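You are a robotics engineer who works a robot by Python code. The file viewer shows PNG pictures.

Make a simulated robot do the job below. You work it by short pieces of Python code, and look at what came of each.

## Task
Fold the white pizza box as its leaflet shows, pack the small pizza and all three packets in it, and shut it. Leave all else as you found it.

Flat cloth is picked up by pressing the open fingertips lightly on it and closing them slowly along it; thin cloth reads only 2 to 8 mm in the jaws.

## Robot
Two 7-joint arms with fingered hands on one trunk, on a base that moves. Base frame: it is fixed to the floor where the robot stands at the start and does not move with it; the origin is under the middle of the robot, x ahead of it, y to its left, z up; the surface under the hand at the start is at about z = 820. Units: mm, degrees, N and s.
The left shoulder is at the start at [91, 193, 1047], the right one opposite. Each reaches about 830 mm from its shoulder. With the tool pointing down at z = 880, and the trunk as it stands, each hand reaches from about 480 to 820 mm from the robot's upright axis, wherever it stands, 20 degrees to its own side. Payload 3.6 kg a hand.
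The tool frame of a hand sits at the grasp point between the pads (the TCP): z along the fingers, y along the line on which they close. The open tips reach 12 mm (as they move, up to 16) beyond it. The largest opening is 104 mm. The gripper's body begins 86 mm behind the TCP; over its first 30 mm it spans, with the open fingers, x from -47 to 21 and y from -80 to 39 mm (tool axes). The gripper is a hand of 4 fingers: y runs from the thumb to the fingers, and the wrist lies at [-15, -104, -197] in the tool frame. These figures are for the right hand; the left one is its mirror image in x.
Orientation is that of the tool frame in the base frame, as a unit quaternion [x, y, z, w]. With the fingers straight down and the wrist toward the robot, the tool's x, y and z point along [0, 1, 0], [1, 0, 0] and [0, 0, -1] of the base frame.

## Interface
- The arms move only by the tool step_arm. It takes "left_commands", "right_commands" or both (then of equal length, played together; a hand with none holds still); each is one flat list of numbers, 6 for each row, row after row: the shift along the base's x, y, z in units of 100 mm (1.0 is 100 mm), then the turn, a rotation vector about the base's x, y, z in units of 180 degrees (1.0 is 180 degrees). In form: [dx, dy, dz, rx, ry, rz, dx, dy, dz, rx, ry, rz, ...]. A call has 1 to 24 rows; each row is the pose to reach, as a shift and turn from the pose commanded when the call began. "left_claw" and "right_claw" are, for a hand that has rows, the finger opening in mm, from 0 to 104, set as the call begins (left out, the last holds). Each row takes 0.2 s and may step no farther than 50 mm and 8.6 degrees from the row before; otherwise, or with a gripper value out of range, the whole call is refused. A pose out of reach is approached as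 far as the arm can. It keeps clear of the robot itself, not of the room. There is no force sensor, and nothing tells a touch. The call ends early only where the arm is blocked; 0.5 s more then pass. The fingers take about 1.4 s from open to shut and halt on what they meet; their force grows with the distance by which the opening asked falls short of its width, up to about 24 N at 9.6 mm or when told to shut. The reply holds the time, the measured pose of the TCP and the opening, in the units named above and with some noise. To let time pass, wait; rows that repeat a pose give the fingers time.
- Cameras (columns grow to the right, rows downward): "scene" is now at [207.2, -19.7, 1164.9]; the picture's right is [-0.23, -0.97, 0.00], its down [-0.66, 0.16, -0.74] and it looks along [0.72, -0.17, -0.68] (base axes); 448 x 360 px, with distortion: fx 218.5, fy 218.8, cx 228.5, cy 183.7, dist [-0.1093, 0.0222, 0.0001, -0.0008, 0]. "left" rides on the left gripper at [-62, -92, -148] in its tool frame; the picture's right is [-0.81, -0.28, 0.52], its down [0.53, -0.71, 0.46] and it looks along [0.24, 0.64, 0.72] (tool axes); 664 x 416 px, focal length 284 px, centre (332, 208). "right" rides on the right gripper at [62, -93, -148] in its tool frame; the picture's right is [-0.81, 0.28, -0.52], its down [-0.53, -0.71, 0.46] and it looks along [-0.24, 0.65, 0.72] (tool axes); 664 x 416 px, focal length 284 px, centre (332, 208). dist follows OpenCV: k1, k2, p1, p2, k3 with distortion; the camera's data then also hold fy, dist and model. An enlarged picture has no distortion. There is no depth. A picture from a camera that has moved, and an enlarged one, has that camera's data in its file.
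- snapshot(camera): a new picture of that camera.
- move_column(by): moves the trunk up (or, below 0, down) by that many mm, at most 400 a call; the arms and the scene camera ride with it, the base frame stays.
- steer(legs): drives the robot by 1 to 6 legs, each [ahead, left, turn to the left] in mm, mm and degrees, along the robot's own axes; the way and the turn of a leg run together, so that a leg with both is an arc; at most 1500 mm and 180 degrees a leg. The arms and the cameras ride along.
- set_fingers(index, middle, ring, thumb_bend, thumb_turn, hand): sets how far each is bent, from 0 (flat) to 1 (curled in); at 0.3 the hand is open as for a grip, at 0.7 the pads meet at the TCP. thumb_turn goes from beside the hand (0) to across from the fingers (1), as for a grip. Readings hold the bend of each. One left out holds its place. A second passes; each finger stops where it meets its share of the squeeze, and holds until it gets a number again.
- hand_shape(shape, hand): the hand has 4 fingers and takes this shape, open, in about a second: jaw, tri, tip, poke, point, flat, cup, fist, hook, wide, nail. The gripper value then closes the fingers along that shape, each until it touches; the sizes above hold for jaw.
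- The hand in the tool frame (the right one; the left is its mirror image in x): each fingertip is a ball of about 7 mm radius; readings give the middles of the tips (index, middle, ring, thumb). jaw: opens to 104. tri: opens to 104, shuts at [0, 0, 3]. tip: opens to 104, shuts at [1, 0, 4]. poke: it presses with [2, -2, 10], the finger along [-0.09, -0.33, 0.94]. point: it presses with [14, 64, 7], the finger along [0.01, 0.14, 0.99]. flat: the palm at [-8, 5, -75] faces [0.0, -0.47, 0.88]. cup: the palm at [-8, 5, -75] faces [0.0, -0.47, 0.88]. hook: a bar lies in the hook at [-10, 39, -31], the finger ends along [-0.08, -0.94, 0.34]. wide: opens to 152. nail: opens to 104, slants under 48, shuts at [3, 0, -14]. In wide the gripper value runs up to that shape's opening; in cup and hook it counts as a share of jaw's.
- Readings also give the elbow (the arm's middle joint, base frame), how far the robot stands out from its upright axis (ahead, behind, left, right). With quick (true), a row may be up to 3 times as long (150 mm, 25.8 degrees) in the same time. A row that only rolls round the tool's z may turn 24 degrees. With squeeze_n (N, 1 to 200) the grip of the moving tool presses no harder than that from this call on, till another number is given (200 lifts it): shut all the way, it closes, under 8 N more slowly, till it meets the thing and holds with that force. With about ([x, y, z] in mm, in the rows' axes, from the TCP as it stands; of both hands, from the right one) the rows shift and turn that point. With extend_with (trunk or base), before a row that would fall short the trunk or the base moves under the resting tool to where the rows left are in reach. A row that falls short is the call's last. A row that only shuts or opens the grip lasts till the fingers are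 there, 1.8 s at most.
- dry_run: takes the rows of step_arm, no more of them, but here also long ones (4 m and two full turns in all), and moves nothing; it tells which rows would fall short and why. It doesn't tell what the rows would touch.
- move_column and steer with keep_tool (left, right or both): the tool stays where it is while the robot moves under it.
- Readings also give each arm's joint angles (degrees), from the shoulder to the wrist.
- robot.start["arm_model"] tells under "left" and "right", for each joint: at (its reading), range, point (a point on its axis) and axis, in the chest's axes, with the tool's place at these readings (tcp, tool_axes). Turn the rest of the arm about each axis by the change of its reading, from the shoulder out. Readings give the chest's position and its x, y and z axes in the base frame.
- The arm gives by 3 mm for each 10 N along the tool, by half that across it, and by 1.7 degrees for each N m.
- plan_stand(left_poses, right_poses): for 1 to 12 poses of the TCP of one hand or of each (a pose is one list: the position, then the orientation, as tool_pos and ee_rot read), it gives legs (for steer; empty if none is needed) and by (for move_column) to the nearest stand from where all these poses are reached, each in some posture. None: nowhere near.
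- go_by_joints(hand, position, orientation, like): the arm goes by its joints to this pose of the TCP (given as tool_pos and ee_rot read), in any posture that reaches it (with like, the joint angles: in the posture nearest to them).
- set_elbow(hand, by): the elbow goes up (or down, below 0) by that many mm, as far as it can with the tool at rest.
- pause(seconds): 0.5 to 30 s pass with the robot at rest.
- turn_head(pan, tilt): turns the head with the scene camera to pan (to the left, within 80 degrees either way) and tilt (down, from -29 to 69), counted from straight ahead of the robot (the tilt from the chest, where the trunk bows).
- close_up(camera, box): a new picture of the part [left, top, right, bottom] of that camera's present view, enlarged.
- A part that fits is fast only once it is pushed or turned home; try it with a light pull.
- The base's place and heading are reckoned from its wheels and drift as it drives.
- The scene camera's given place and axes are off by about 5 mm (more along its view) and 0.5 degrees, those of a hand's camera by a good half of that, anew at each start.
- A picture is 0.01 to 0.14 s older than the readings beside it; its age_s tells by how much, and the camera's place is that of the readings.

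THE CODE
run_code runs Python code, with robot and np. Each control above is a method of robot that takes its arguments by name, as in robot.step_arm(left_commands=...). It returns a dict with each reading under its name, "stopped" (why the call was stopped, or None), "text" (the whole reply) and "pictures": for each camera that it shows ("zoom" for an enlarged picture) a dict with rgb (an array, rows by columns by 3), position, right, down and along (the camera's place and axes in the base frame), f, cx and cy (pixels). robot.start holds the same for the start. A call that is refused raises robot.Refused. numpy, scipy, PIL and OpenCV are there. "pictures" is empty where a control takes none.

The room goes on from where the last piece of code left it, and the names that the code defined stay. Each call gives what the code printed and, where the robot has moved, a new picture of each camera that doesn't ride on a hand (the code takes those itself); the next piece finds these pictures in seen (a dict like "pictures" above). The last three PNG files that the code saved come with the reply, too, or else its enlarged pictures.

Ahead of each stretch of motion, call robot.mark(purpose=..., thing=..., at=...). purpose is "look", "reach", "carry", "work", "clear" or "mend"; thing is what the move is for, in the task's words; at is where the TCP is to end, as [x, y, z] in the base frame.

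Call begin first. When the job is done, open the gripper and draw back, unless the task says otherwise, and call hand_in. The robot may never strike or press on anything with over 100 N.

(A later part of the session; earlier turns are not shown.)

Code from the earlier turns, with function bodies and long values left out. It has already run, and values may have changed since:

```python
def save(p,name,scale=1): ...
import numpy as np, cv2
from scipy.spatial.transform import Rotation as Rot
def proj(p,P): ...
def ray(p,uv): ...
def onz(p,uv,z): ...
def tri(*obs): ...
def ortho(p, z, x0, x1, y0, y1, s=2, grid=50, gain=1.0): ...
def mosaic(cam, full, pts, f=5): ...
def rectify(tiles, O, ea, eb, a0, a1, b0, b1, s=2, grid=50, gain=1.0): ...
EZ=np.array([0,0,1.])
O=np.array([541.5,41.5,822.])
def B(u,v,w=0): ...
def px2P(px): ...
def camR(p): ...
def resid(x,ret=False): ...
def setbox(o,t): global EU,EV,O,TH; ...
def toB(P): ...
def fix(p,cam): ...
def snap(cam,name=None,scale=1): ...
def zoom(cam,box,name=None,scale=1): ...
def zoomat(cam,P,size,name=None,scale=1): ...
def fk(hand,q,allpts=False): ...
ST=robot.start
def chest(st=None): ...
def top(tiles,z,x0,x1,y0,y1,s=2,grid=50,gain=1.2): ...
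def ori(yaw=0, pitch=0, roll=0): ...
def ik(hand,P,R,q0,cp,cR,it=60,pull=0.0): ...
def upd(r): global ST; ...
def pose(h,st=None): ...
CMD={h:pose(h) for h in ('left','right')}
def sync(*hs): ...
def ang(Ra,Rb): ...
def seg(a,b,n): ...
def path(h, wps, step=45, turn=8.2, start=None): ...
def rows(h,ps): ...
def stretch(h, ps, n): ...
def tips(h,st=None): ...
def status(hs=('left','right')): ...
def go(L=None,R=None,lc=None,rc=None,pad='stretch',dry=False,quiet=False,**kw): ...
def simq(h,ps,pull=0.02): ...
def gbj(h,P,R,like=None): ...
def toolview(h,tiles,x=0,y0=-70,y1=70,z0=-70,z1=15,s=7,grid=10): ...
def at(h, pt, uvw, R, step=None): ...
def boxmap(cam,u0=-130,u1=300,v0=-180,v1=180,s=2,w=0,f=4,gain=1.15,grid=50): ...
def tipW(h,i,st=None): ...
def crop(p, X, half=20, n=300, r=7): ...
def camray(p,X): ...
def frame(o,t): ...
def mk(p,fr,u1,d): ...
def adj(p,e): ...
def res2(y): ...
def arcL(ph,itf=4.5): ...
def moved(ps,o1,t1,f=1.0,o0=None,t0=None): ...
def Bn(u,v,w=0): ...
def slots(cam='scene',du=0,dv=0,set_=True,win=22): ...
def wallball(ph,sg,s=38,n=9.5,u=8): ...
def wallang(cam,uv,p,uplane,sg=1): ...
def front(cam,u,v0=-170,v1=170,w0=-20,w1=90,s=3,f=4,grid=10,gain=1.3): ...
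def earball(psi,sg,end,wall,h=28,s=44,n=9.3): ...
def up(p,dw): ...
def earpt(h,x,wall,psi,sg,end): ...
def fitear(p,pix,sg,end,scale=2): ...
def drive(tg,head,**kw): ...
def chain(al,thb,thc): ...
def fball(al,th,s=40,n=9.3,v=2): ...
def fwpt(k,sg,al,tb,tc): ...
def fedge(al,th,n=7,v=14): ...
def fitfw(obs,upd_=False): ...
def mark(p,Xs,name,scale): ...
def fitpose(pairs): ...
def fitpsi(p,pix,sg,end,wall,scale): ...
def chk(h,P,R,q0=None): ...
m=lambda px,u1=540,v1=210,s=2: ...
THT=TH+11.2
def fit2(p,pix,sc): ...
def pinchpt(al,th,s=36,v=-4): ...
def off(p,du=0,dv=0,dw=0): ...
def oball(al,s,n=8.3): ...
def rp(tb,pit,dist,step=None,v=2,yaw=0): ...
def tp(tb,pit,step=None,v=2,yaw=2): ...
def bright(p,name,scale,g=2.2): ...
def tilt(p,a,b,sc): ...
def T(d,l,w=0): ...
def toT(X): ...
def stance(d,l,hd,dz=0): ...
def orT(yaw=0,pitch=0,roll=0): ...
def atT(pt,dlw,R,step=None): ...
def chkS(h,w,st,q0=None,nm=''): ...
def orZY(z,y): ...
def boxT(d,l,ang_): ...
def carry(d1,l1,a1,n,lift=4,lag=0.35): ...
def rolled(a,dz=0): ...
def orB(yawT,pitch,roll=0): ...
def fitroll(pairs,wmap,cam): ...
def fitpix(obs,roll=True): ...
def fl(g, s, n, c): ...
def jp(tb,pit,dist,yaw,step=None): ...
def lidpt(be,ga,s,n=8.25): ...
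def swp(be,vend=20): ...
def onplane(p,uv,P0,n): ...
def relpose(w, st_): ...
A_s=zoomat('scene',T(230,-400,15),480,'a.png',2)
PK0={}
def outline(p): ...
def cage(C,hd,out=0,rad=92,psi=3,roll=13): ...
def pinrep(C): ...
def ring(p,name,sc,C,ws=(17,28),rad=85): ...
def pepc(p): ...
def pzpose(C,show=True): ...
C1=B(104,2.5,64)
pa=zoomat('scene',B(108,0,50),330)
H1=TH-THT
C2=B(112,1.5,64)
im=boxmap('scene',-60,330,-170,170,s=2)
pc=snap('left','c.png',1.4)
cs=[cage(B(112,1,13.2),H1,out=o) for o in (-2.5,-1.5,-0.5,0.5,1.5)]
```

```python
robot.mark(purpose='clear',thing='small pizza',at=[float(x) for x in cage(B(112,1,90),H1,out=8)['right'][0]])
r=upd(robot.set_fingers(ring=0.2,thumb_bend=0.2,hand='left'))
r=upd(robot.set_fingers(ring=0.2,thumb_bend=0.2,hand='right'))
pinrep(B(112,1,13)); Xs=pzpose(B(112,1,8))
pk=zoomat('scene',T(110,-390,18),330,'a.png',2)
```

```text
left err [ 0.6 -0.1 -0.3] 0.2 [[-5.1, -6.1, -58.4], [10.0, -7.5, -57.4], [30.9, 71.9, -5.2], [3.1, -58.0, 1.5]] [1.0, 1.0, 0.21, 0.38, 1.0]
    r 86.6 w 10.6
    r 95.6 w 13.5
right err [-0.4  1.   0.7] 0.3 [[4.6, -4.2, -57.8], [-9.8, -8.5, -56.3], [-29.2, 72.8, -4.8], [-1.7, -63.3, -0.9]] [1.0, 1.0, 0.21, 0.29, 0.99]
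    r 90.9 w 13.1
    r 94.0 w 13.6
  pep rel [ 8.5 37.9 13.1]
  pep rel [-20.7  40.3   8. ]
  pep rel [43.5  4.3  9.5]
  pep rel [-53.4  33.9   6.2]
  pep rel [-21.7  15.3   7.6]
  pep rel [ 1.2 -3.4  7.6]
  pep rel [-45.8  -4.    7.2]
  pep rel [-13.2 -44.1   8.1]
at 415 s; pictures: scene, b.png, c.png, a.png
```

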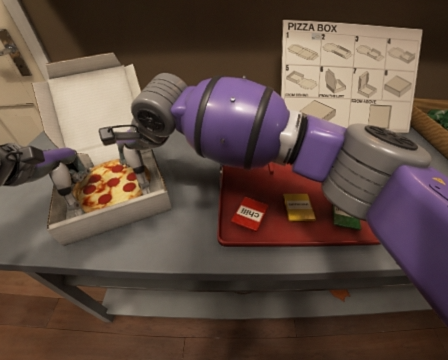

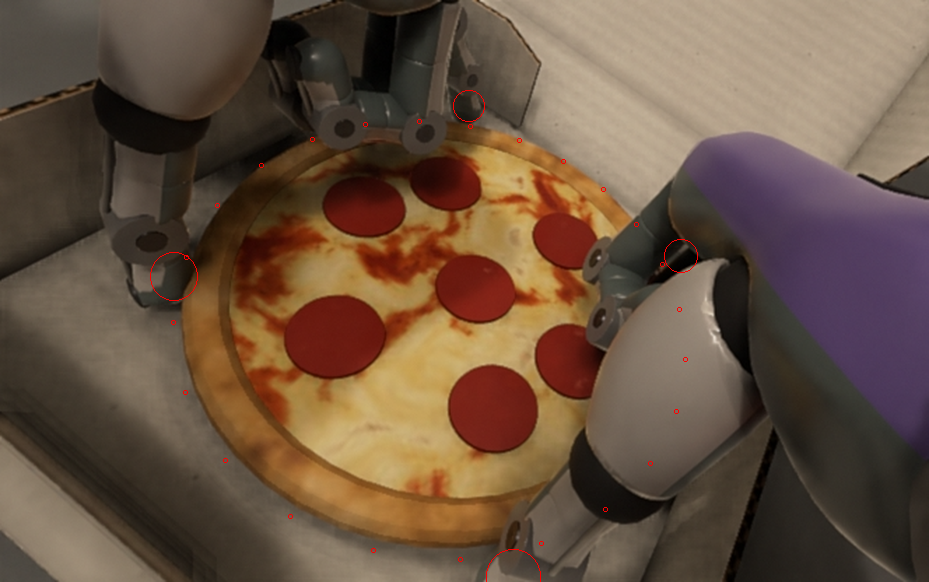

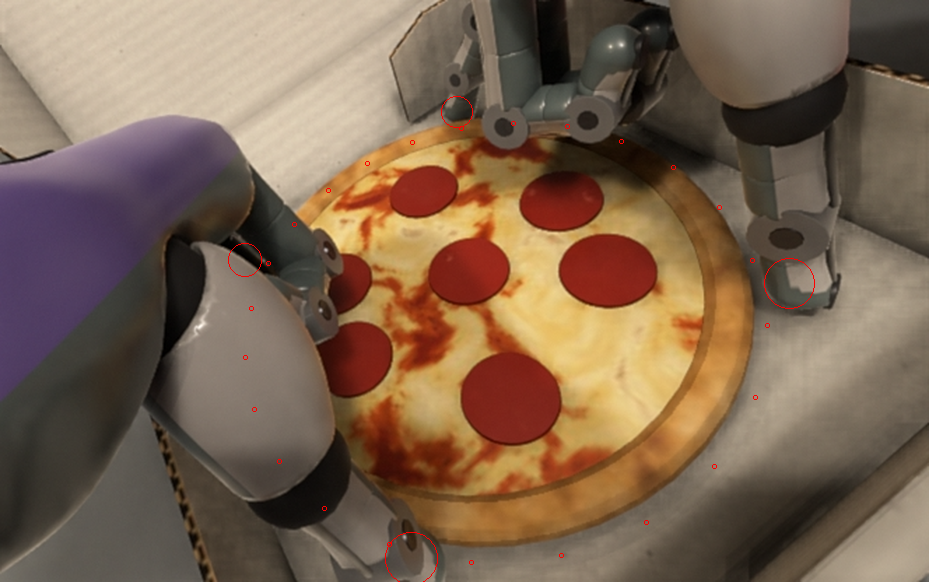

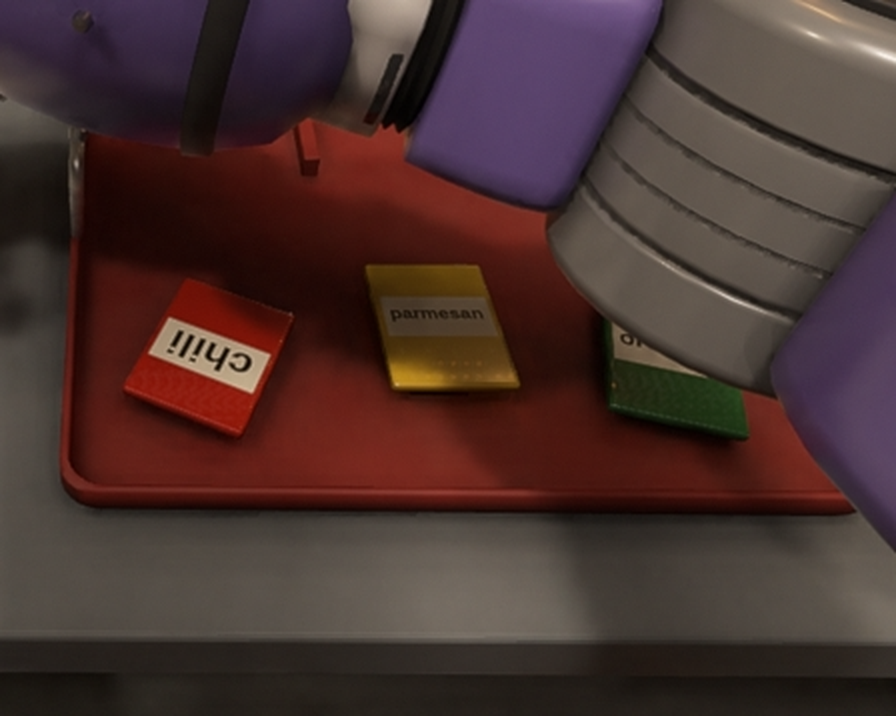

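```python
print(toB(np.array(ST['robot x, y, heading'][:2]+[0])))
BETA=([47.5,56,93,125,145,164,180],[38,43,65,83,88,90,90])
def lidframe(th,be=None):
    be=np.interp(th,*BETA) if be is None else be
    b=np.radians(be); t=np.radians(th)
    K=np.array([212+52*np.cos(b),0,-1.25+52*np.sin(b)]); es=np.array([np.cos(t),0,np.sin(t)]); ei=np.array([-np.sin(t),0,np.cos(t)])
    return K,es,ei
def flapball(th,phi,sg,s=165,h=22,n=8.25,be=None):
    K,es,ei=lidframe(th,be); f=np.radians(phi)
    return K+s*es+(h*np.sin(f)-n*np.cos(f))*ei+np.array([0,sg*(97+h*np.cos(f)+n*np.sin(f)),0])
def hori(sg,toe,rho,pit):
    # sg +1 left, -1 right; toe-out yaw, outward lean rho, forward pitch
    return ori(sg*toe,pit,-sg*rho)
IDX={'left':np.array([-6,40,4.]),'right':np.array([6,40,4.])}
for st_ in [(-345,-270,25.6),(-320,-258,25.6)]:
    st=stance(*st_); print(st_)
    for th,toe,rho,pit in ((47.5,-10,30,25),(47.5,-10,30,40),(93,-5,30,20),(130,0,30,5),(164,0,35,-5),(164,35,45,-5),(169,35,45,-5)):
        w=at('right',IDX['right'],flapball(th,95 if th>50 else 50,-1),hori(-1,toe,rho,pit)); chkS('right',w,st,[90,40,-40,80,70,-80,0],str((th,toe,rho,pit)))
    for nm,yaw in (('chili',66),('parm',90),('oreg',78)):
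        chkS('right',(T(*PK0[nm].mean(0)),orT(yaw,0)),st,[90,40,-40,80,70,-80,0],nm)
    chkS('right',(B(143,-33,28),ori(0,0)),st,[90,40,-40,80,70,-80,0],'place'); chkS('right',(B(70,0,28),ori(0,0)),st,[90,40,-40,80,70,-80,0],'place')
```

```text
[-486.92   -3.8  -821.95]
(-345, -270, 25.6)
(47.5, -10, 30, 25) right [434. -37. 144.] [109.  19. -28.  44.  71. -53.  -7.] err 0.0 margin 42 elb [ 120. -351.  163.]
(47.5, -10, 30, 40) right [438. -34. 135.] [ 99.  19. -23.  53.  77. -40. -20.] err 0.0 margin 42 elb [ 107. -363.  113.]
(93, -5, 30, 20) right [286. -89. 196.] [100.  40. -34. 101.  60. -67.  43.] err 0.0 margin 43 elb [ 109. -468.  136.]
(130, 0, 30, 5) right [ 184. -135.  159.] [101.  52. -41. 122.  67. -78.  68.] err 0.0 margin 22 elb [  95. -528.  157.]
(164, 0, 35, -5) right [ 142. -155.   78.] [ 82.  57. -35. 129.  68. -73.  71.] err 0.0 margin 15 elb [  61. -563.  115.]
(164, 35, 45, -5) right [ 134. -131.   77.] [ 79.  45. -41. 144.  31. -96. 117.] err 0.0 margin 0 elb [  65. -509.   66.]
(169, 35, 45, -5) right [ 133. -132.   62.] [ 73.  43. -39. 144.  27. -95. 115.] err 0.0 margin 0 elb [  52. -509.   48.]
chili right [ 107. -303.   18.] [ 53.  94. -21. 140.  83. -48.  11.] err 0.0 margin 4 elb [ -29. -672.  242.]
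parm right [ 123. -397.   18.] [ 77. 105. -52. 123. 126. -52. -57.] err 0.0 margin 21 elb [ -74. -688.  279.]
oreg right [ 104. -483.   18.] [103. 118. -78. 123. 127. -55. -61.] err 0.0 margin 21 elb [-160. -708.  277.]
place right [231. -26.  28.] [109.  23. -68.  94.  42. -89.  61.] err 0.0 margin 26 elb [ 119. -364.  151.]
place right [151. -28.  28.] [114.  24. -76. 108.  46. -95.  77.] err 0.0 margin 20 elb [ 123. -364.  171.]
(-320, -258, 25.6)
(47.5, -10, 30, 25) right [434. -37. 144.] [103.  24. -29.  59.  69. -54.   3.] err 0.0 margin 47 elb [ 142. -369.  136.]
(47.5, -10, 30, 40) right [438. -34. 135.] [ 93.  24. -24.  66.  73. -40. -10.] err 0.0 margin 47 elb [ 126. -380.   91.]
(93, -5, 30, 20) right [286. -89. 196.] [ 98.  43. -34. 108.  61. -68.  47.] err 0.0 margin 36 elb [ 129. -475.  134.]
(130, 0, 30, 5) right [ 184. -135.  159.] [100.  56. -40. 128.  68. -79.  72.] err 0.0 margin 16 elb [ 112. -532.  161.]
(164, 0, 35, -5) right [ 142. -155.   78.] [ 79.  60. -33. 135.  69. -73.  74.] err 0.0 margin 9 elb [  76. -567.  119.]
(164, 35, 45, -5) right [ 134. -131.   77.] [ 78.  47. -41. 144.  31. -99. 121.] err 54.7 margin 0 elb [  87. -507.   69.]
(169, 35, 45, -5) right [ 133. -132.   62.] [ 72.  45. -39. 144.  26. -98. 118.] err 56.0 margin 0 elb [  73. -507.   49.]
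chili right [ 107. -303.   18.] [ 54. 105. -28. 144.  84. -37.  13.] err 10.1 margin 0 elb [ -25. -662.  297.]
parm right [ 123. -397.   18.] [ 86. 110. -61. 128. 126. -52. -59.] err 0.0 margin 16 elb [ -76. -684.  285.]
oreg right [ 104. -483.   18.] [107. 123. -82. 126. 127. -57. -63.] err 0.0 margin 18 elb [-165. -697.  274.]
place right [231. -26.  28.] [110.  26. -70. 101.  44. -91.  66.] err 0.0 margin 24 elb [ 146. -366.  155.]
place right [151. -28.  28.] [116.  25. -79. 115.  48. -96.  83.] err 0.0 margin 19 elb [ 151. -359.  180.]
at 415 s; pictures: none, as the robot has not moved
```

```python
ch=[((329,475),(188,280)),((424,483),(294,315)),((440,554),(240,433)),((338,541),(124,390))]
for a,b in ch:
    X,e=tri((A_s,np.array(a)/2),(pk,np.array(b)/2)); print(toT(X).round(1),e)
for a,b in [((450,450),(365,266)),((527,441),(480,266)),((603,502),(520,386)),((522,516),(392,386))]:
    X,e=tri((A_s,np.array(a)/2),(pk,np.array(b)/2)); print(toT(X).round(1),e)
cs=[cage(B(112,1,w),H1,out=o) for w,o in ((14.5,4.5),(18,7),(30,8),(50,8),(75,9))]
go(L=[c['left'] for c in cs],R=[c['right'] for c in cs],quiet=True,squeeze_n=6)
pinrep(B(112,1,75))
zoomat('scene',B(108,0,20),330,'a.png',2);
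```

```text
[ 149.  -296.8   15.4] [0.0, 0.0]
[ 127.1 -339.3   18.5] [0.1, 0.1]
[  70.7 -312.7   16.2] [0.8, 0.8]
[  91.1 -269.1   15.7] [0.1, 0.1]
[ 155.  -373.5   18.2] [0.0, 0.0]
[ 156.5 -423.8   17. ] [0.0, 0.0]
[  92.9 -423.2   17.1] [0.2, 0.2]
[  91.9 -373.7   16.6] [1.1, 1.1]
["left joints allow a turn about the tool's z of: [200.0, -130.0]", "right joints allow a turn about the tool's z of: [70.0, -60.0]"]
left err [-0.  -0.3 -1.7] 0.3 [[-5.1, -6.1, -58.4], [10.0, -7.5, -57.4], [29.2, 73.5, -4.6], [4.0, -58.7, 1.4]] [1.0, 1.0, 0.2, 0.38, 1.0]
    r 93.5 w 70.9
    r 99.8 w 73.9
right err [-2.   0.7  2.3] 0.3 [[4.6, -4.2, -57.8], [-9.8, -8.5, -56.3], [-29.3, 73.8, -4.6], [-3.2, -67.3, -1.2]] [1.0, 1.0, 0.2, 0.26, 0.99]
    r 101.0 w 76.4
    r 98.2 w 76.8
at 417 s; pictures: scene, a.png
```

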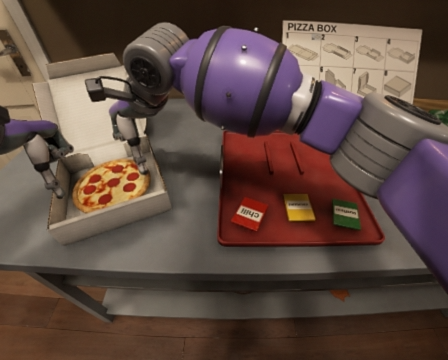

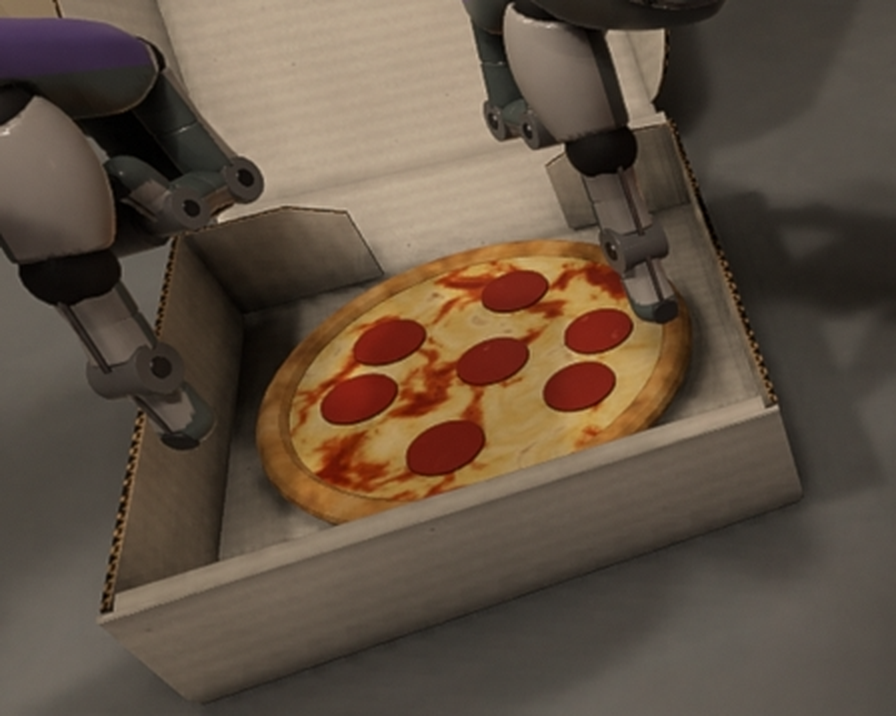

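```python
PKT=np.array([-4,0,0.])
def pkpose(d,l,w,yaw): return atT(PKT,(d,l,w),orT(yaw,0))
g=pkpose(109.5,-304.5,19.5,64)
robot.mark(purpose='reach',thing='chili packet',at=[float(x) for x in g[0]])
pr=path('right',[pkpose(170,-160,100,36),pkpose(118,-285,88,60),pkpose(109.5,-304.5,55,64)+(25,)])
pl=path('left',[(B(125,150,125),hori(1,-8,18,5)),(B(150,215,140),hori(1,-8,22,8))])
go(L=pl,R=pr,rc=62)
pa=zoomat('scene',T(109,-304,25),200,'a.png',2); pb=zoomat('right',T(109,-304,17),200,'b.png',1.4)
```

```text
["left joints allow a turn about the tool's z of: [100.0, -170.0]", "right joints allow a turn about the tool's z of: [180.0, -190.0]"]
left tcp [149.7 215.1 138.9] err [-0.3  0.1 -1.1] 0.3 w 64.2 q [ 41.  63.  37. 106.  74. -86.  24.] elb [-171.  376.  105.]
   tips [[138.5, 234.2, 193.6], [139.9, 247.7, 186.8], [226.7, 233.6, 142.3], [93.0, 226.1, 128.1]]
right tcp [ -90.3 -228.4   55.1] err [-1.1  0.1  0.1] 0.1 w 61.9 q [117.  47. -74. 124.  82. -65.  13.] elb [-364. -506.  194.]
   tips [[-63.5, -200.0, 51.1], [-54.1, -213.7, 51.0], [-43.5, -226.0, 55.0], [-120.4, -252.3, 52.1]]
at 419 s; pictures: scene, a.png, b.png
```

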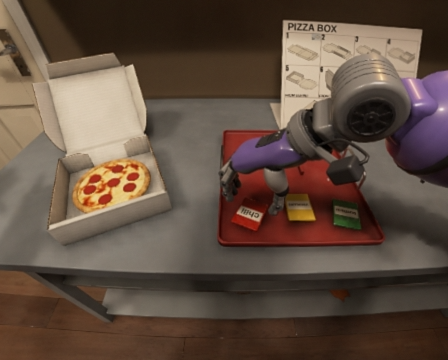

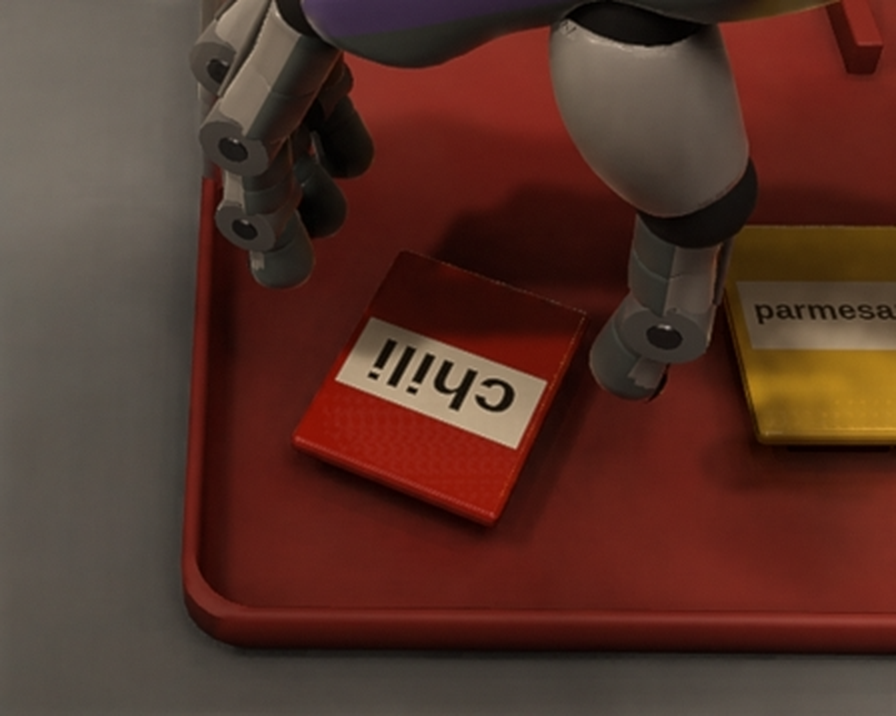

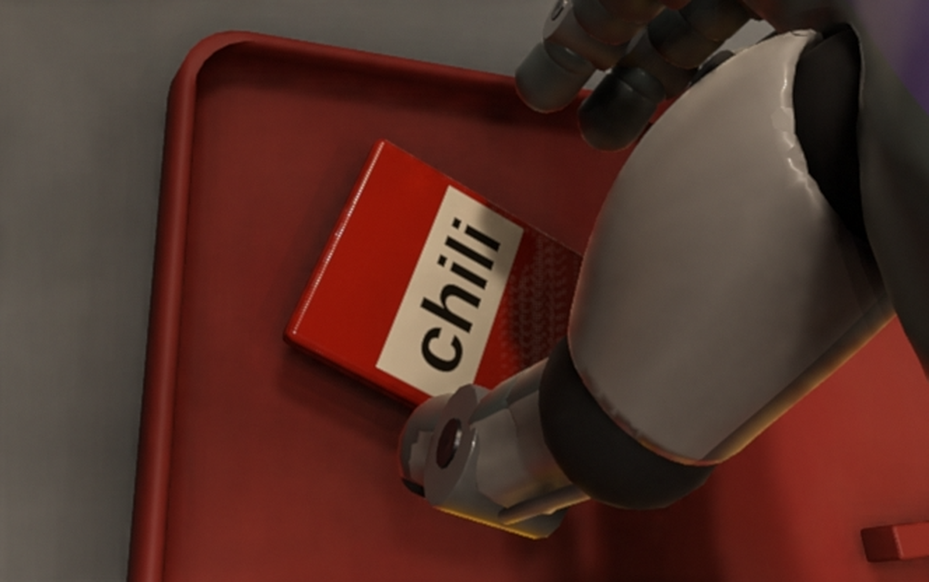

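```python
for a,b in (((368,317),(523,227)),((335,380),(449,184)),((517,450),(376,367)),((294,438),(383,141)),((495,518),(288,334))):
    X,e=tri((pa,np.array(a)/2),(pb,np.array(b)/1.4)); print(toT(X).round(1),e)
X=np.array([toT(onz(pa,np.array(q)/2,O[2]+17)) for q in ((403,252),(586,313),(495,518),(294,438))]); print(X.round(1),X.mean(0))
```

```text
[ 126.7 -287.3   16.1] [0.8, 0.8]
[ 107.4 -278.9   17. ] [0.5, 0.5]
[  88.  -319.    17.5] [0.4, 0.4]
[  92.4 -269.4   15.2] [0.5, 0.5]
[  70.2 -312.7   17.3] [0.6, 0.6]
[[ 147.7 -296.3   17. ]
 [ 128.4 -339.2   17. ]
 [  71.  -312.5   17. ]
 [  91.7 -269.2   17. ]] [ 109.7  -304.29   17.  ]
at 419 s; pictures: none, as the robot has not moved
```

```python
go(R=path('right',[pkpose(109.7,-304.3,32,65)+(14,),pkpose(109.7,-304.3,19.5,65)+(7,)]),quiet=True)
go(R=[CMD['right']],rc=0,squeeze_n=6,quiet=True); print(ST['right_grip_width'],[toT(tipW('right',i)).round(1) for i in range(4)])
robot.mark(purpose='carry',thing='chili packet',at=[float(x) for x in B(143,33,28)])
go(R=path('right',[pkpose(109.7,-304.3,27,65)+(8,),pkpose(109.7,-304.3,42,65)+(15,)]),quiet=True); print(ST['right_grip_width'])
pa=zoomat('scene',T(109,-304,35),200,'a.png',2); pb=zoomat('right',T(109,-304,38),200,'b.png',1.4)
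```

```text
["right joints allow a turn about the tool's z of: [180.0, -190.0]"]
["right joints allow a turn about the tool's z of: [180.0, -190.0]"]
45.7 [array([ 111. , -273.5,   15. ]), array([ 126.9, -280.8,   15.7]), array([ 141.9, -290.1,   18.5]), array([  89.2, -331. ,   16.3])]
["right joints allow a turn about the tool's z of: [180.0, -190.0]"]
45.6
at 423 s; pictures: scene, a.png, b.png
```

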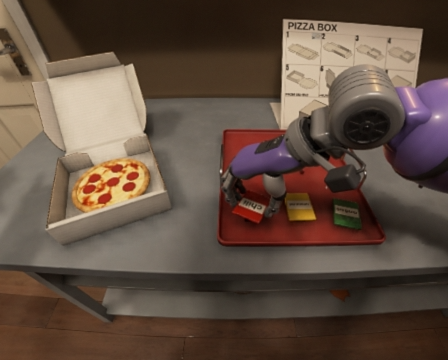

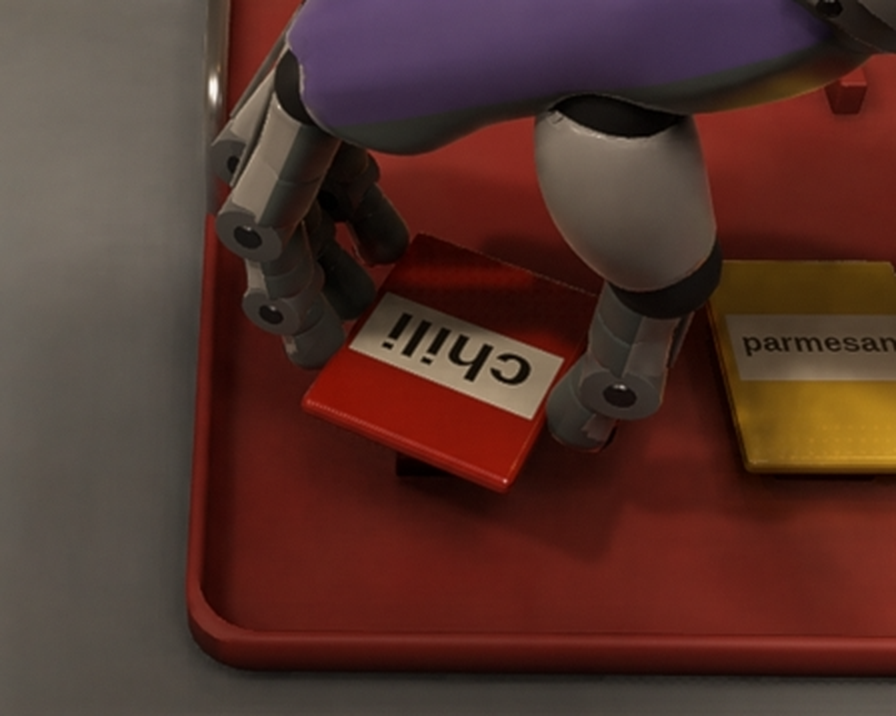

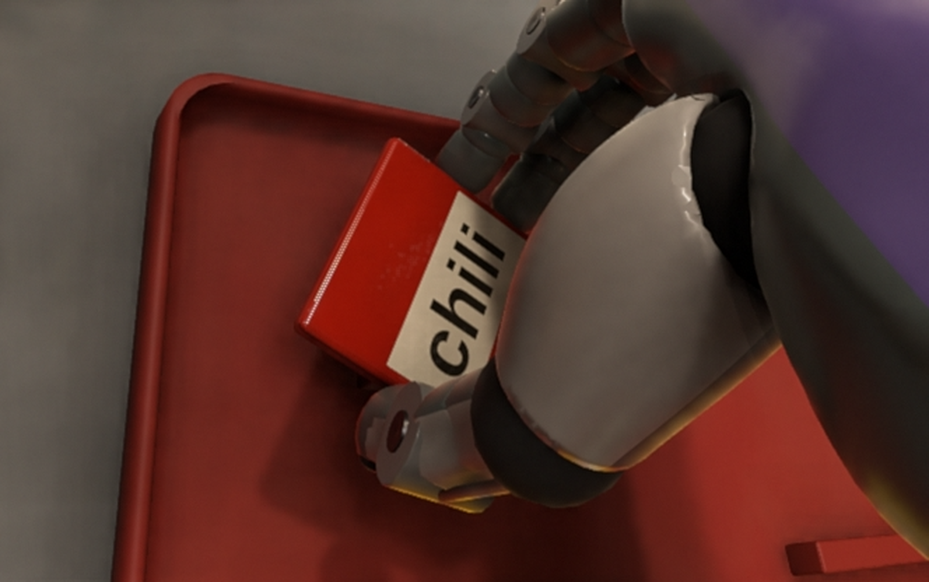

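```python
def plpose(u,v,w,yaw=0): return at('right',PKT,(u,v,w),ori(yaw,0))
def arcto(a,b,n,top):
    out=[]; sl=Rot.from_matrix(b[1]@a[1].T).as_rotvec()
    for i in range(1,n+1):
        t=i/n; s=0.5-0.5*np.cos(np.pi*t); s=0.85*s+0.15*t; P=a[0]+(b[0]-a[0])*s
        z0=a[0][2]+(b[0][2]-a[0][2])*t; zm=(a[0][2]+b[0][2])/2
        P[2]=z0+(O[2]+top-zm)*np.sin(np.pi*t)**0.7 if i<n else b[0][2]
        out.append((P,Rot.from_rotvec(sl*s).as_matrix()@a[1]))
    return out
pr=arcto(CMD['right'],plpose(143,34,62),13,108)+path('right',[plpose(143,34,40)+(12,),plpose(143,34,31)+(5,)],start=plpose(143,34,62))
print([ (toT(p[0]).round(0).tolist()) for p in pr])
go(R=pr,dry=True)
```

```text
[[108.0, -294.0, 64.0], [113.0, -278.0, 78.0], [119.0, -254.0, 89.0], [128.0, -224.0, 97.0], [137.0, -190.0, 103.0], [148.0, -152.0, 107.0], [158.0, -113.0, 108.0], [169.0, -75.0, 108.0], [179.0, -40.0, 105.0], [187.0, -10.0, 99.0], [193.0, 13.0, 92.0], [198.0, 30.0, 81.0], [200.0, 38.0, 62.0], [200.0, 38.0, 51.0], [200.0, 38.0, 40.0], [200.0, 38.0, 36.0], [200.0, 38.0, 31.0]]
17 rows; right hand would fall short: row 12, 13, 14, 15, 16, 17 (row 12: the arm would meet the robot's body; short by 20.0 mm and 2.0 degrees; no clear posture reaches the last pose from here; it does with the base 100.0 mm ahead and 0.0 to the left; it does with the tool turned by [15.0, 2.0, 0.0] degrees about the base axes; with extend_with the robot looks for a place from which the rows are in reach)
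right fingertips at the last pose, as now bent (base frame): [[707.0, 57.0, 850.0], [709.0, 40.0, 850.0], [709.0, 23.0, 854.0], [647.0, 43.0, 851.0]]
at 423 s; pictures: scene
```

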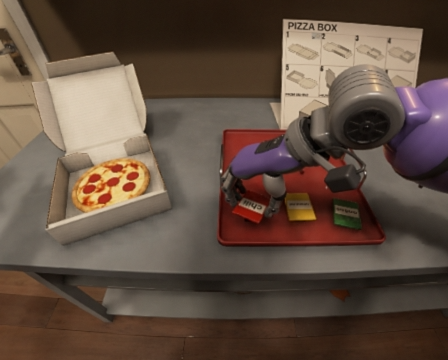

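```python
def lay(a,b,w,yaw=45):
    t=np.radians(yaw); return plpose(112+a*np.cos(t)-b*np.sin(t),1+a*np.sin(t)+b*np.cos(t),w,yaw)
pr=arcto(CMD['right'],lay(39,0,64),13,108)+path('right',[lay(39,0,40)+(12,),lay(39,0,30)+(5,)],start=lay(39,0,64))
r=go(R=pr,dry=True)
for ab in ((-32,33),(-32,-33)): go(R=arcto(CMD['right'],lay(*ab,64),13,108)+[lay(*ab,45),lay(*ab,30)],dry=True)
```

```text
17 rows; right hand would fall short: row 13, 14, 15 (row 13: the arm would meet the robot's body; short by 9.0 mm and 0.0 degrees; another posture of the arm reaches the last pose; with extend_with the robot looks for a place from which the rows are in reach)
right fingertips at the last pose, as now bent (base frame): [[686.0, 66.0, 849.0], [700.0, 56.0, 849.0], [712.0, 44.0, 853.0], [654.0, 14.0, 850.0]]
15 rows; every row is in reach
right fingertips at the last pose, as now bent (base frame): [[617.0, 30.0, 849.0], [631.0, 19.0, 849.0], [643.0, 8.0, 853.0], [585.0, -23.0, 850.0]]
15 rows; every row is in reach
right fingertips at the last pose, as now bent (base frame): [[670.0, -10.0, 849.0], [683.0, -20.0, 849.0], [696.0, -32.0, 853.0], [638.0, -62.0, 850.0]]
at 423 s; pictures: scene
```

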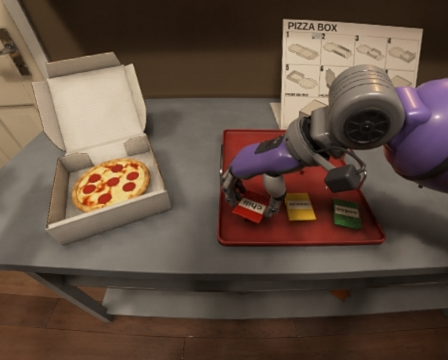

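```python
for yw in (55,65,75):
    print(yw)
    for ab in ((38,0),(-33,33),(-33,-33)): 
        r=robot.dry_run(right_commands=rows('right',arcto(CMD['right'],lay(*ab,64,yw),13,105)+[lay(*ab,45,yw),lay(*ab,30,yw)])); print(ab,r['text'].split('\n')[0][:150])
```

```text
55
(38, 0) right hand would fall short: row 13, 14, 15 (row 13: the arm would meet the robot's body; short by 20.0 mm and 0.0 degrees; the last pose is in reach 
(-33, 33) every row is in reach
(-33, -33) every row is in reach
65
(38, 0) right hand would fall short: row 12, 13, 14, 15 (row 12: the arm would meet the robot's body; short by 11.0 mm and 1.0 degrees; the last pose is in re
(-33, 33) every row is in reach
(-33, -33) every row is in reach
75
(38, 0) right hand would fall short: row 12, 13, 14, 15 (row 12: the arm would meet the robot's body; short by 20.0 mm and 2.0 degrees; no clear posture reach
(-33, 33) every row is in reach
(-33, -33) right hand would fall short: row 12, 13, 14, 15 (row 12: the arm would meet the robot's body; short by 5.0 mm and 1.0 degrees; the last pose is in rea
at 423 s; pictures: scene
```

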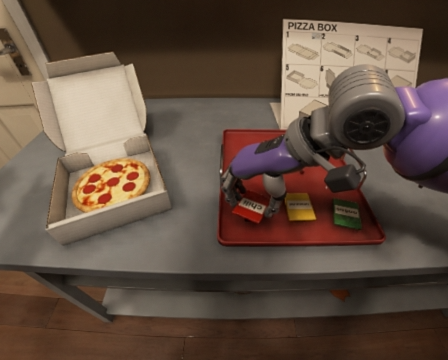

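```python
def lay(a,b,w,yaw=40,pit=2,rol=5):
    t=np.radians(yaw); return at('right',PKT,(112+a*np.cos(t)-b*np.sin(t),1+a*np.sin(t)+b*np.cos(t),w),ori(yaw,pit,rol))
for ab in ((-33,33),(-33,-33),(38,0)): 
    pr=arcto(CMD['right'],lay(*ab,66),13,105)+[lay(*ab,52),lay(*ab,40),lay(*ab,34),lay(*ab,30)]
    r=robot.dry_run(right_commands=rows('right',pr)); print(ab,r['text'].split('\n')[0][:150])
P,R=lay(38,0,30); print(toB(P+np.array(ST['right_fingertips'])@R.T).round(1))
```

```text
(-33, 33) every row is in reach
(-33, -33) every row is in reach
(38, 0) every row is in reach
[[156.4  52.2  27.6]
 [167.8  38.8  26.8]
 [177.4  23.8  28. ]
 [113.4   7.9  26.4]]
at 423 s; pictures: scene
```

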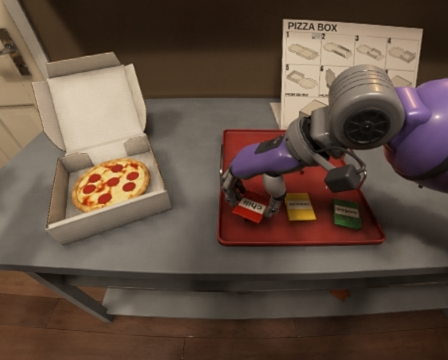

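```python
ab=(38,0)
robot.mark(purpose='carry',thing='chili packet',at=[float(x) for x in lay(*ab,29.5)[0]])
go(R=arcto(CMD['right'],lay(*ab,66),13,105)+[lay(*ab,52),lay(*ab,40),lay(*ab,33),lay(*ab,29.5)])
pa=zoomat('scene',B(108,0,20),330,'a.png',2); pb=snap('right','b.png',1.4)
```

```text
["right joints allow a turn about the tool's z of: [30.0, -10.0]"]
right tcp [138.4  27.5  29.2] err [-0.2 -1.  -0.6] 0.4 w 45.4 q [124. -19. -87.  43.  93. -53.  -4.] elb [-171. -218.  216.]
   tips [[156.2, 51.2, 26.3], [167.6, 37.9, 25.5], [177.2, 23.0, 26.7], [113.3, 6.8, 25.5]]
at 427 s; pictures: scene, a.png, b.png
```

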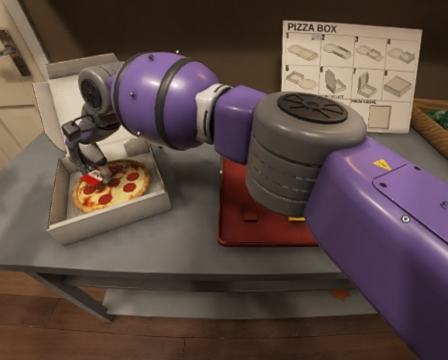

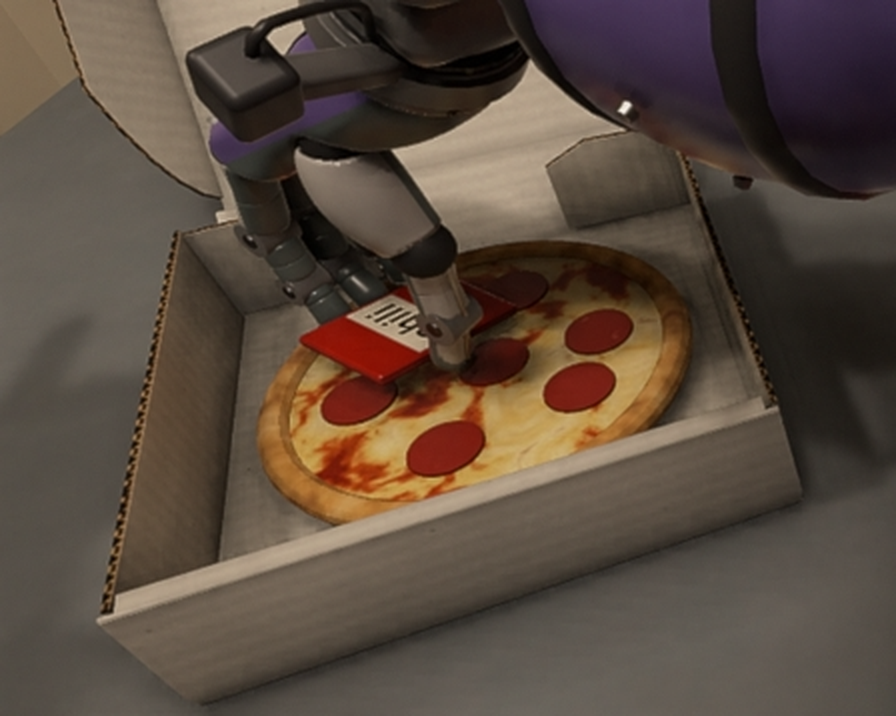

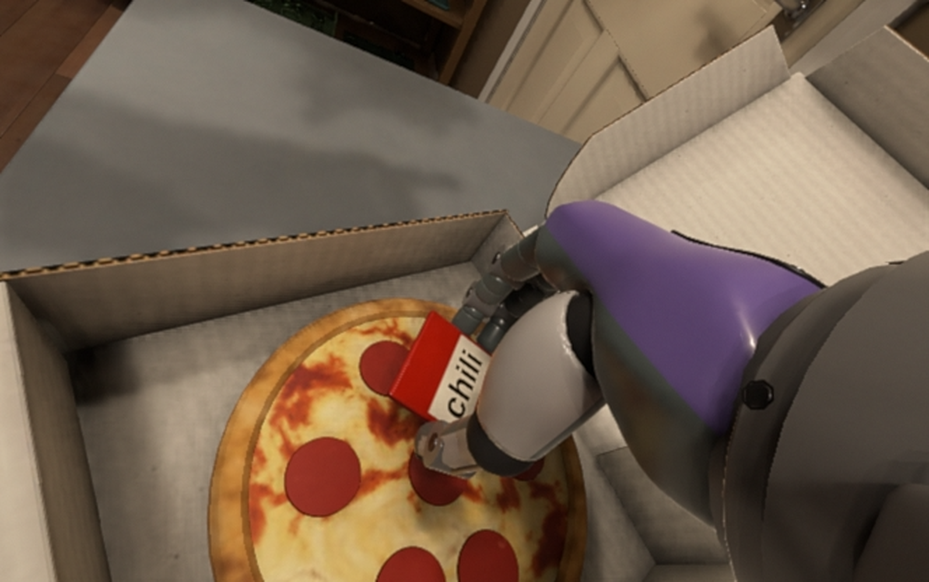

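```python
robot.mark(purpose='clear',thing='chili packet',at=[float(x) for x in lay(*ab,66)[0]])
go(R=[CMD['right']],rc=62,quiet=True)
g=pkpose(124,-398.5,19.5,91); h_=pkpose(124,-398.5,50,91)
robot.mark(purpose='reach',thing='parmesan packet',at=[float(x) for x in g[0]])
pr=[lay(*ab,36),lay(*ab,50),lay(*ab,66)]+arcto(lay(*ab,66),h_,14,108)+[pkpose(124,-398.5,36,91)]
r=go(R=pr,dry=True)
if 'every row' in r['text']:
    go(R=pr)
    pa=zoomat('scene',T(115,-430,25),240,'a.png',2); pb=zoomat('right',T(124,-398,17),200,'b.png',1.4); zoomat('scene',B(108,0,20),330,'c.png',2)
```

```text
["right joints allow a turn about the tool's z of: [30.0, -10.0]"]
18 rows; every row is in reach
right fingertips at the last pose, as now bent (base frame): [[475.0, -306.0, 855.0], [491.0, -311.0, 855.0], [508.0, -315.0, 859.0], [458.0, -382.0, 856.0]]
["right joints allow a turn about the tool's z of: [180.0, -150.0]"]
right tcp [-117.2 -317.6   36.5] err [0.7 3.3 0.5] 0.2 w 61.5 q [118.  58. -78. 110. 112. -68. -42.] elb [-414. -522.  202.]
   tips [[-106.1, -280.6, 33.0], [-90.6, -288.5, 32.5], [-75.0, -293.5, 37.3], [-134.4, -352.9, 33.9]]
at 433 s; pictures: scene, a.png, b.png, c.png
```

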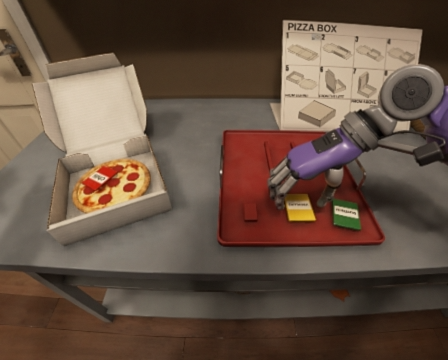

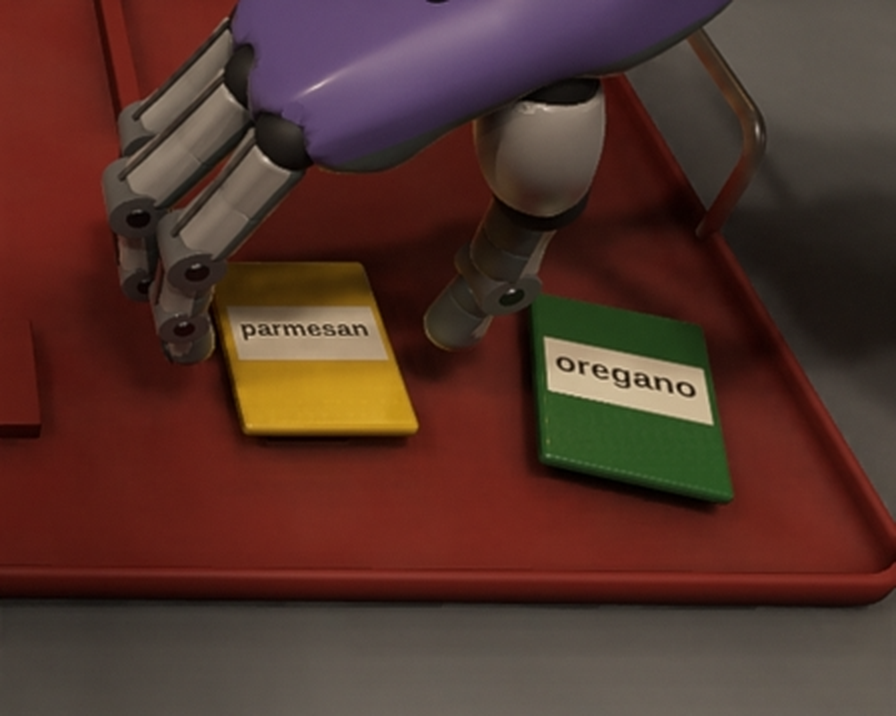

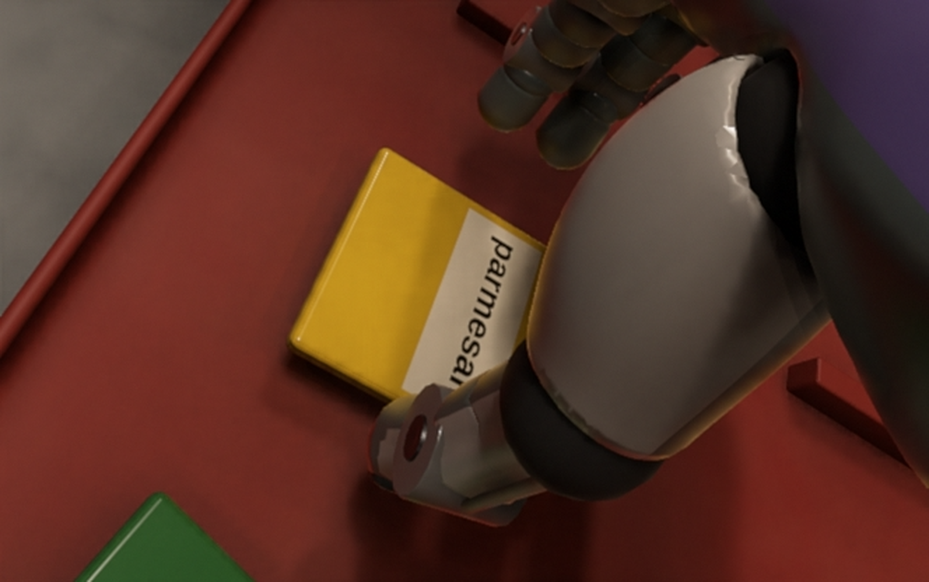

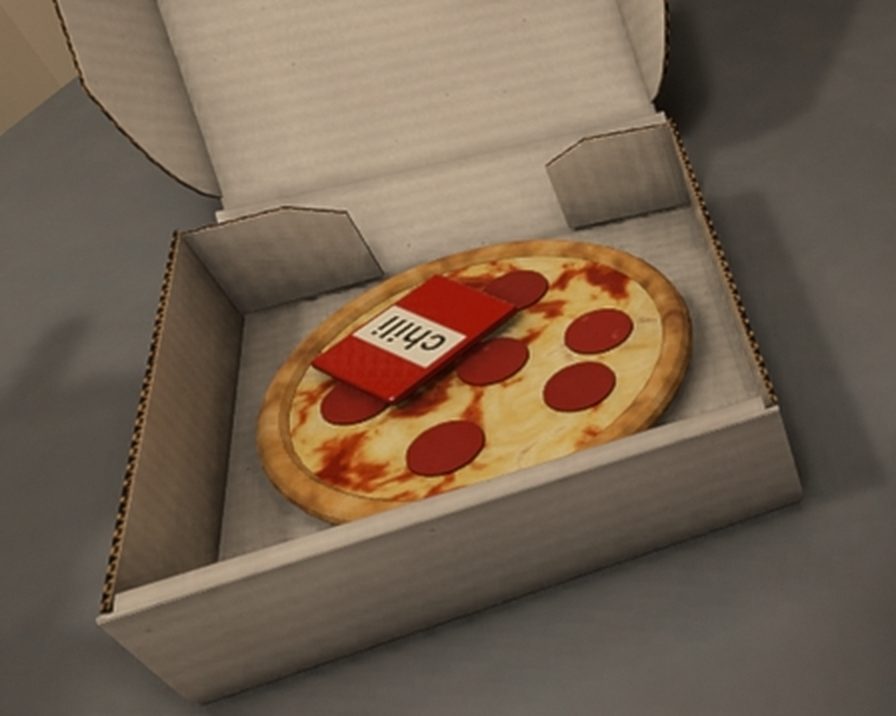

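```python
X=np.array([toT(onz(pa,np.array(q)/2,O[2]+17)) for q in ((213,263),(360,262),(418,430),(243,431))]); print(X.round(1),X.mean(0))
XO=np.array([toT(onz(pa,np.array(q)/2,O[2]+17)) for q in ((531,293),(702,324),(733,497),(539,457))]); print(XO.round(1),XO.mean(0),np.degrees(np.arctan2(*((XO[0]+XO[3]-XO[1]-XO[2])[[1,0]]))))
Xc=np.array([toB(onz(zoomat('scene',B(108,0,20),330),np.array(q)/2,O[2]+21)) for q in ((443,276),(518,306),(390,399),(314,364))]); print(Xc.round(1),Xc.mean(0))
c=X.mean(0); d_,l_=c[0],c[1]-2
go(R=[pkpose(d_,l_,27,91),pkpose(d_,l_,21,91),pkpose(d_,l_,19,91)],quiet=True)
go(R=[CMD['right']],rc=0,quiet=True); print(ST['right_grip_width'],[toT(tipW('right',i)).round(1) for i in range(4)])
ab=(-34,33)
if 42<ST['right_grip_width']<50:
    robot.mark(purpose='carry',thing='parmesan packet',at=[float(x) for x in lay(*ab,29.5)[0]])
    a=pkpose(d_,l_,48,91)
    pr=[pkpose(d_,l_,24,91),pkpose(d_,l_,34,91),a]+arcto(a,lay(*ab,70),14,108)+[lay(*ab,54),lay(*ab,41)]
    r=go(R=pr,dry=True)
    if 'every row' in r['text']:
        go(R=pr)
        pa=zoomat('scene',B(108,0,20),330,'a.png',2); pb=snap('right','b.png',1.4)
```

```text
[[ 156.6 -376.2   17. ]
 [ 157.4 -422.9   17. ]
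 [  92.7 -422.9   17. ]
 [  92.  -373.2   17. ]] [ 124.67 -398.8    17.  ]
[[ 144.6 -472.7   17. ]
 [ 132.4 -520.4   17. ]
 [  71.  -502.5   17. ]
 [  83.7 -454.1   17. ]] [ 107.92 -487.42   17.  ] 75.44612969350541
[[172.8  11.1  21. ]
 [137.  -17.3  21. ]
 [ 99.5  34.   21. ]
 [134.6  61.8  21. ]] [135.97  22.39  21.  ]
["right joints allow a turn about the tool's z of: [180.0, -150.0]"]
["right joints allow a turn about the tool's z of: [180.0, -150.0]"]
45.4 [array([ 112.7, -370.9,   16. ]), array([ 129.7, -371.1,   16.2]), array([ 146.9, -372.4,   19.5]), array([ 118.7, -431.3,   17.1])]
19 rows; every row is in reach
right fingertips at the last pose, as now bent (base frame): [[618.0, 32.0, 861.0], [630.0, 20.0, 860.0], [642.0, 7.0, 862.0], [581.0, -17.0, 860.0]]
["right joints allow a turn about the tool's z of: [70.0, -60.0]"]
right tcp [61.5  8.6 40.3] err [-0.7  1.2 -1. ] 0.3 w 45.0 q [129.  -2. -91.  80.  85. -51.  21.] elb [-186. -312.  237.]
   tips [[79.5, 32.0, 37.9], [90.1, 18.8, 36.6], [100.0, 4.5, 38.4], [37.4, -11.8, 36.8]]
at 439 s; pictures: scene, a.png, b.png
```

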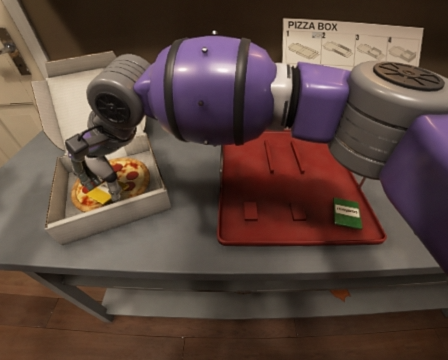

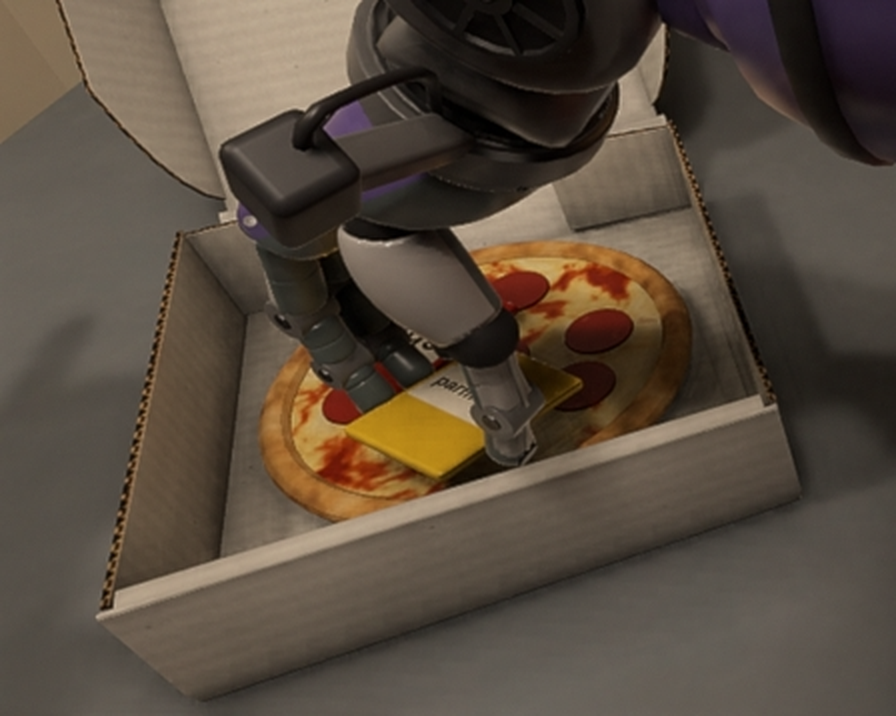

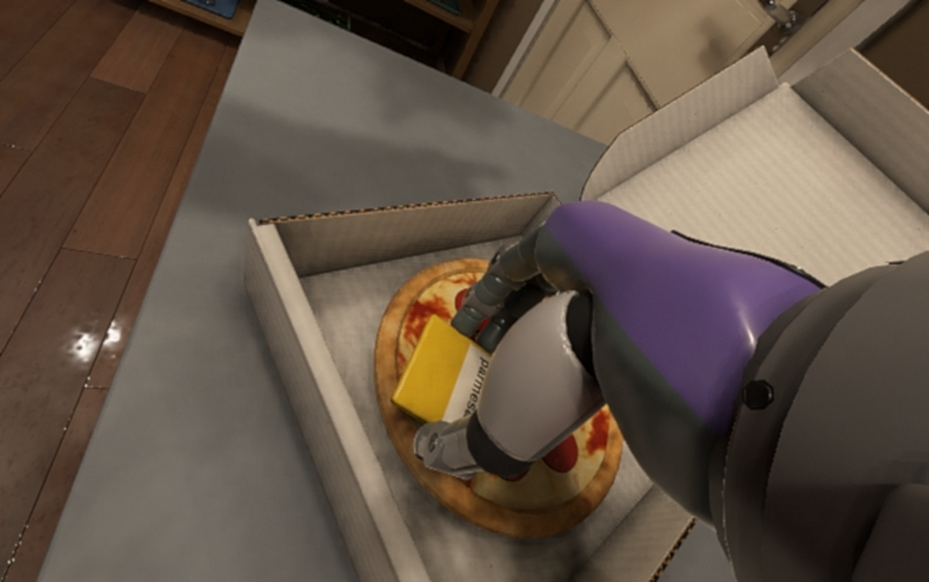

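```python
ab=(-34,29)
go(R=[lay(-34,31,34),lay(*ab,30)],quiet=True)
robot.mark(purpose='clear',thing='parmesan packet',at=[float(x) for x in lay(*ab,70)[0]])
go(R=[CMD['right']],rc=55,quiet=True)
d_,l_=107.9,-488.5
g=pkpose(d_,l_,19.5,75.5); h_=pkpose(d_,l_,50,75.5)
robot.mark(purpose='reach',thing='oregano packet',at=[float(x) for x in g[0]])
p1=[lay(*ab,36),lay(*ab,51),lay(*ab,70)]; p2=arcto(lay(*ab,70),h_,15,106)+[pkpose(d_,l_,36,75.5)]
r=go(R=p1+p2,dry=True)
if 'every row' in r['text']:
    go(R=p1,quiet=True); go(R=p2,rc=64)
    pa=zoomat('scene',T(108,-487,25),240,'a.png',2); pb=zoomat('right',T(108,-487,17),200,'b.png',1.4); pc=zoomat('scene',B(108,0,20),330,'c.png',2)
```

```text
["right joints allow a turn about the tool's z of: [70.0, -60.0]"]
["right joints allow a turn about the tool's z of: [70.0, -60.0]"]
19 rows; every row is in reach
right fingertips at the last pose, as now bent (base frame): [[440.0, -392.0, 855.0], [455.0, -401.0, 855.0], [469.0, -410.0, 859.0], [408.0, -455.0, 856.0]]
["right joints allow a turn about the tool's z of: [70.0, -50.0]"]
["right joints allow a turn about the tool's z of: [170.0, -160.0]"]
right tcp [-172.8 -393.4   37.5] err [-2.1  0.9  1.5] 0.4 w 64.2 q [116.  75. -77. 116. 112. -65. -39.] elb [-511. -529.  210.]
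   tips [[-152.9, -359.4, 33.0], [-138.8, -370.5, 33.7], [-126.4, -382.8, 38.2], [-198.5, -423.5, 34.9]]
at 446 s; pictures: scene, a.png, b.png, c.png
```

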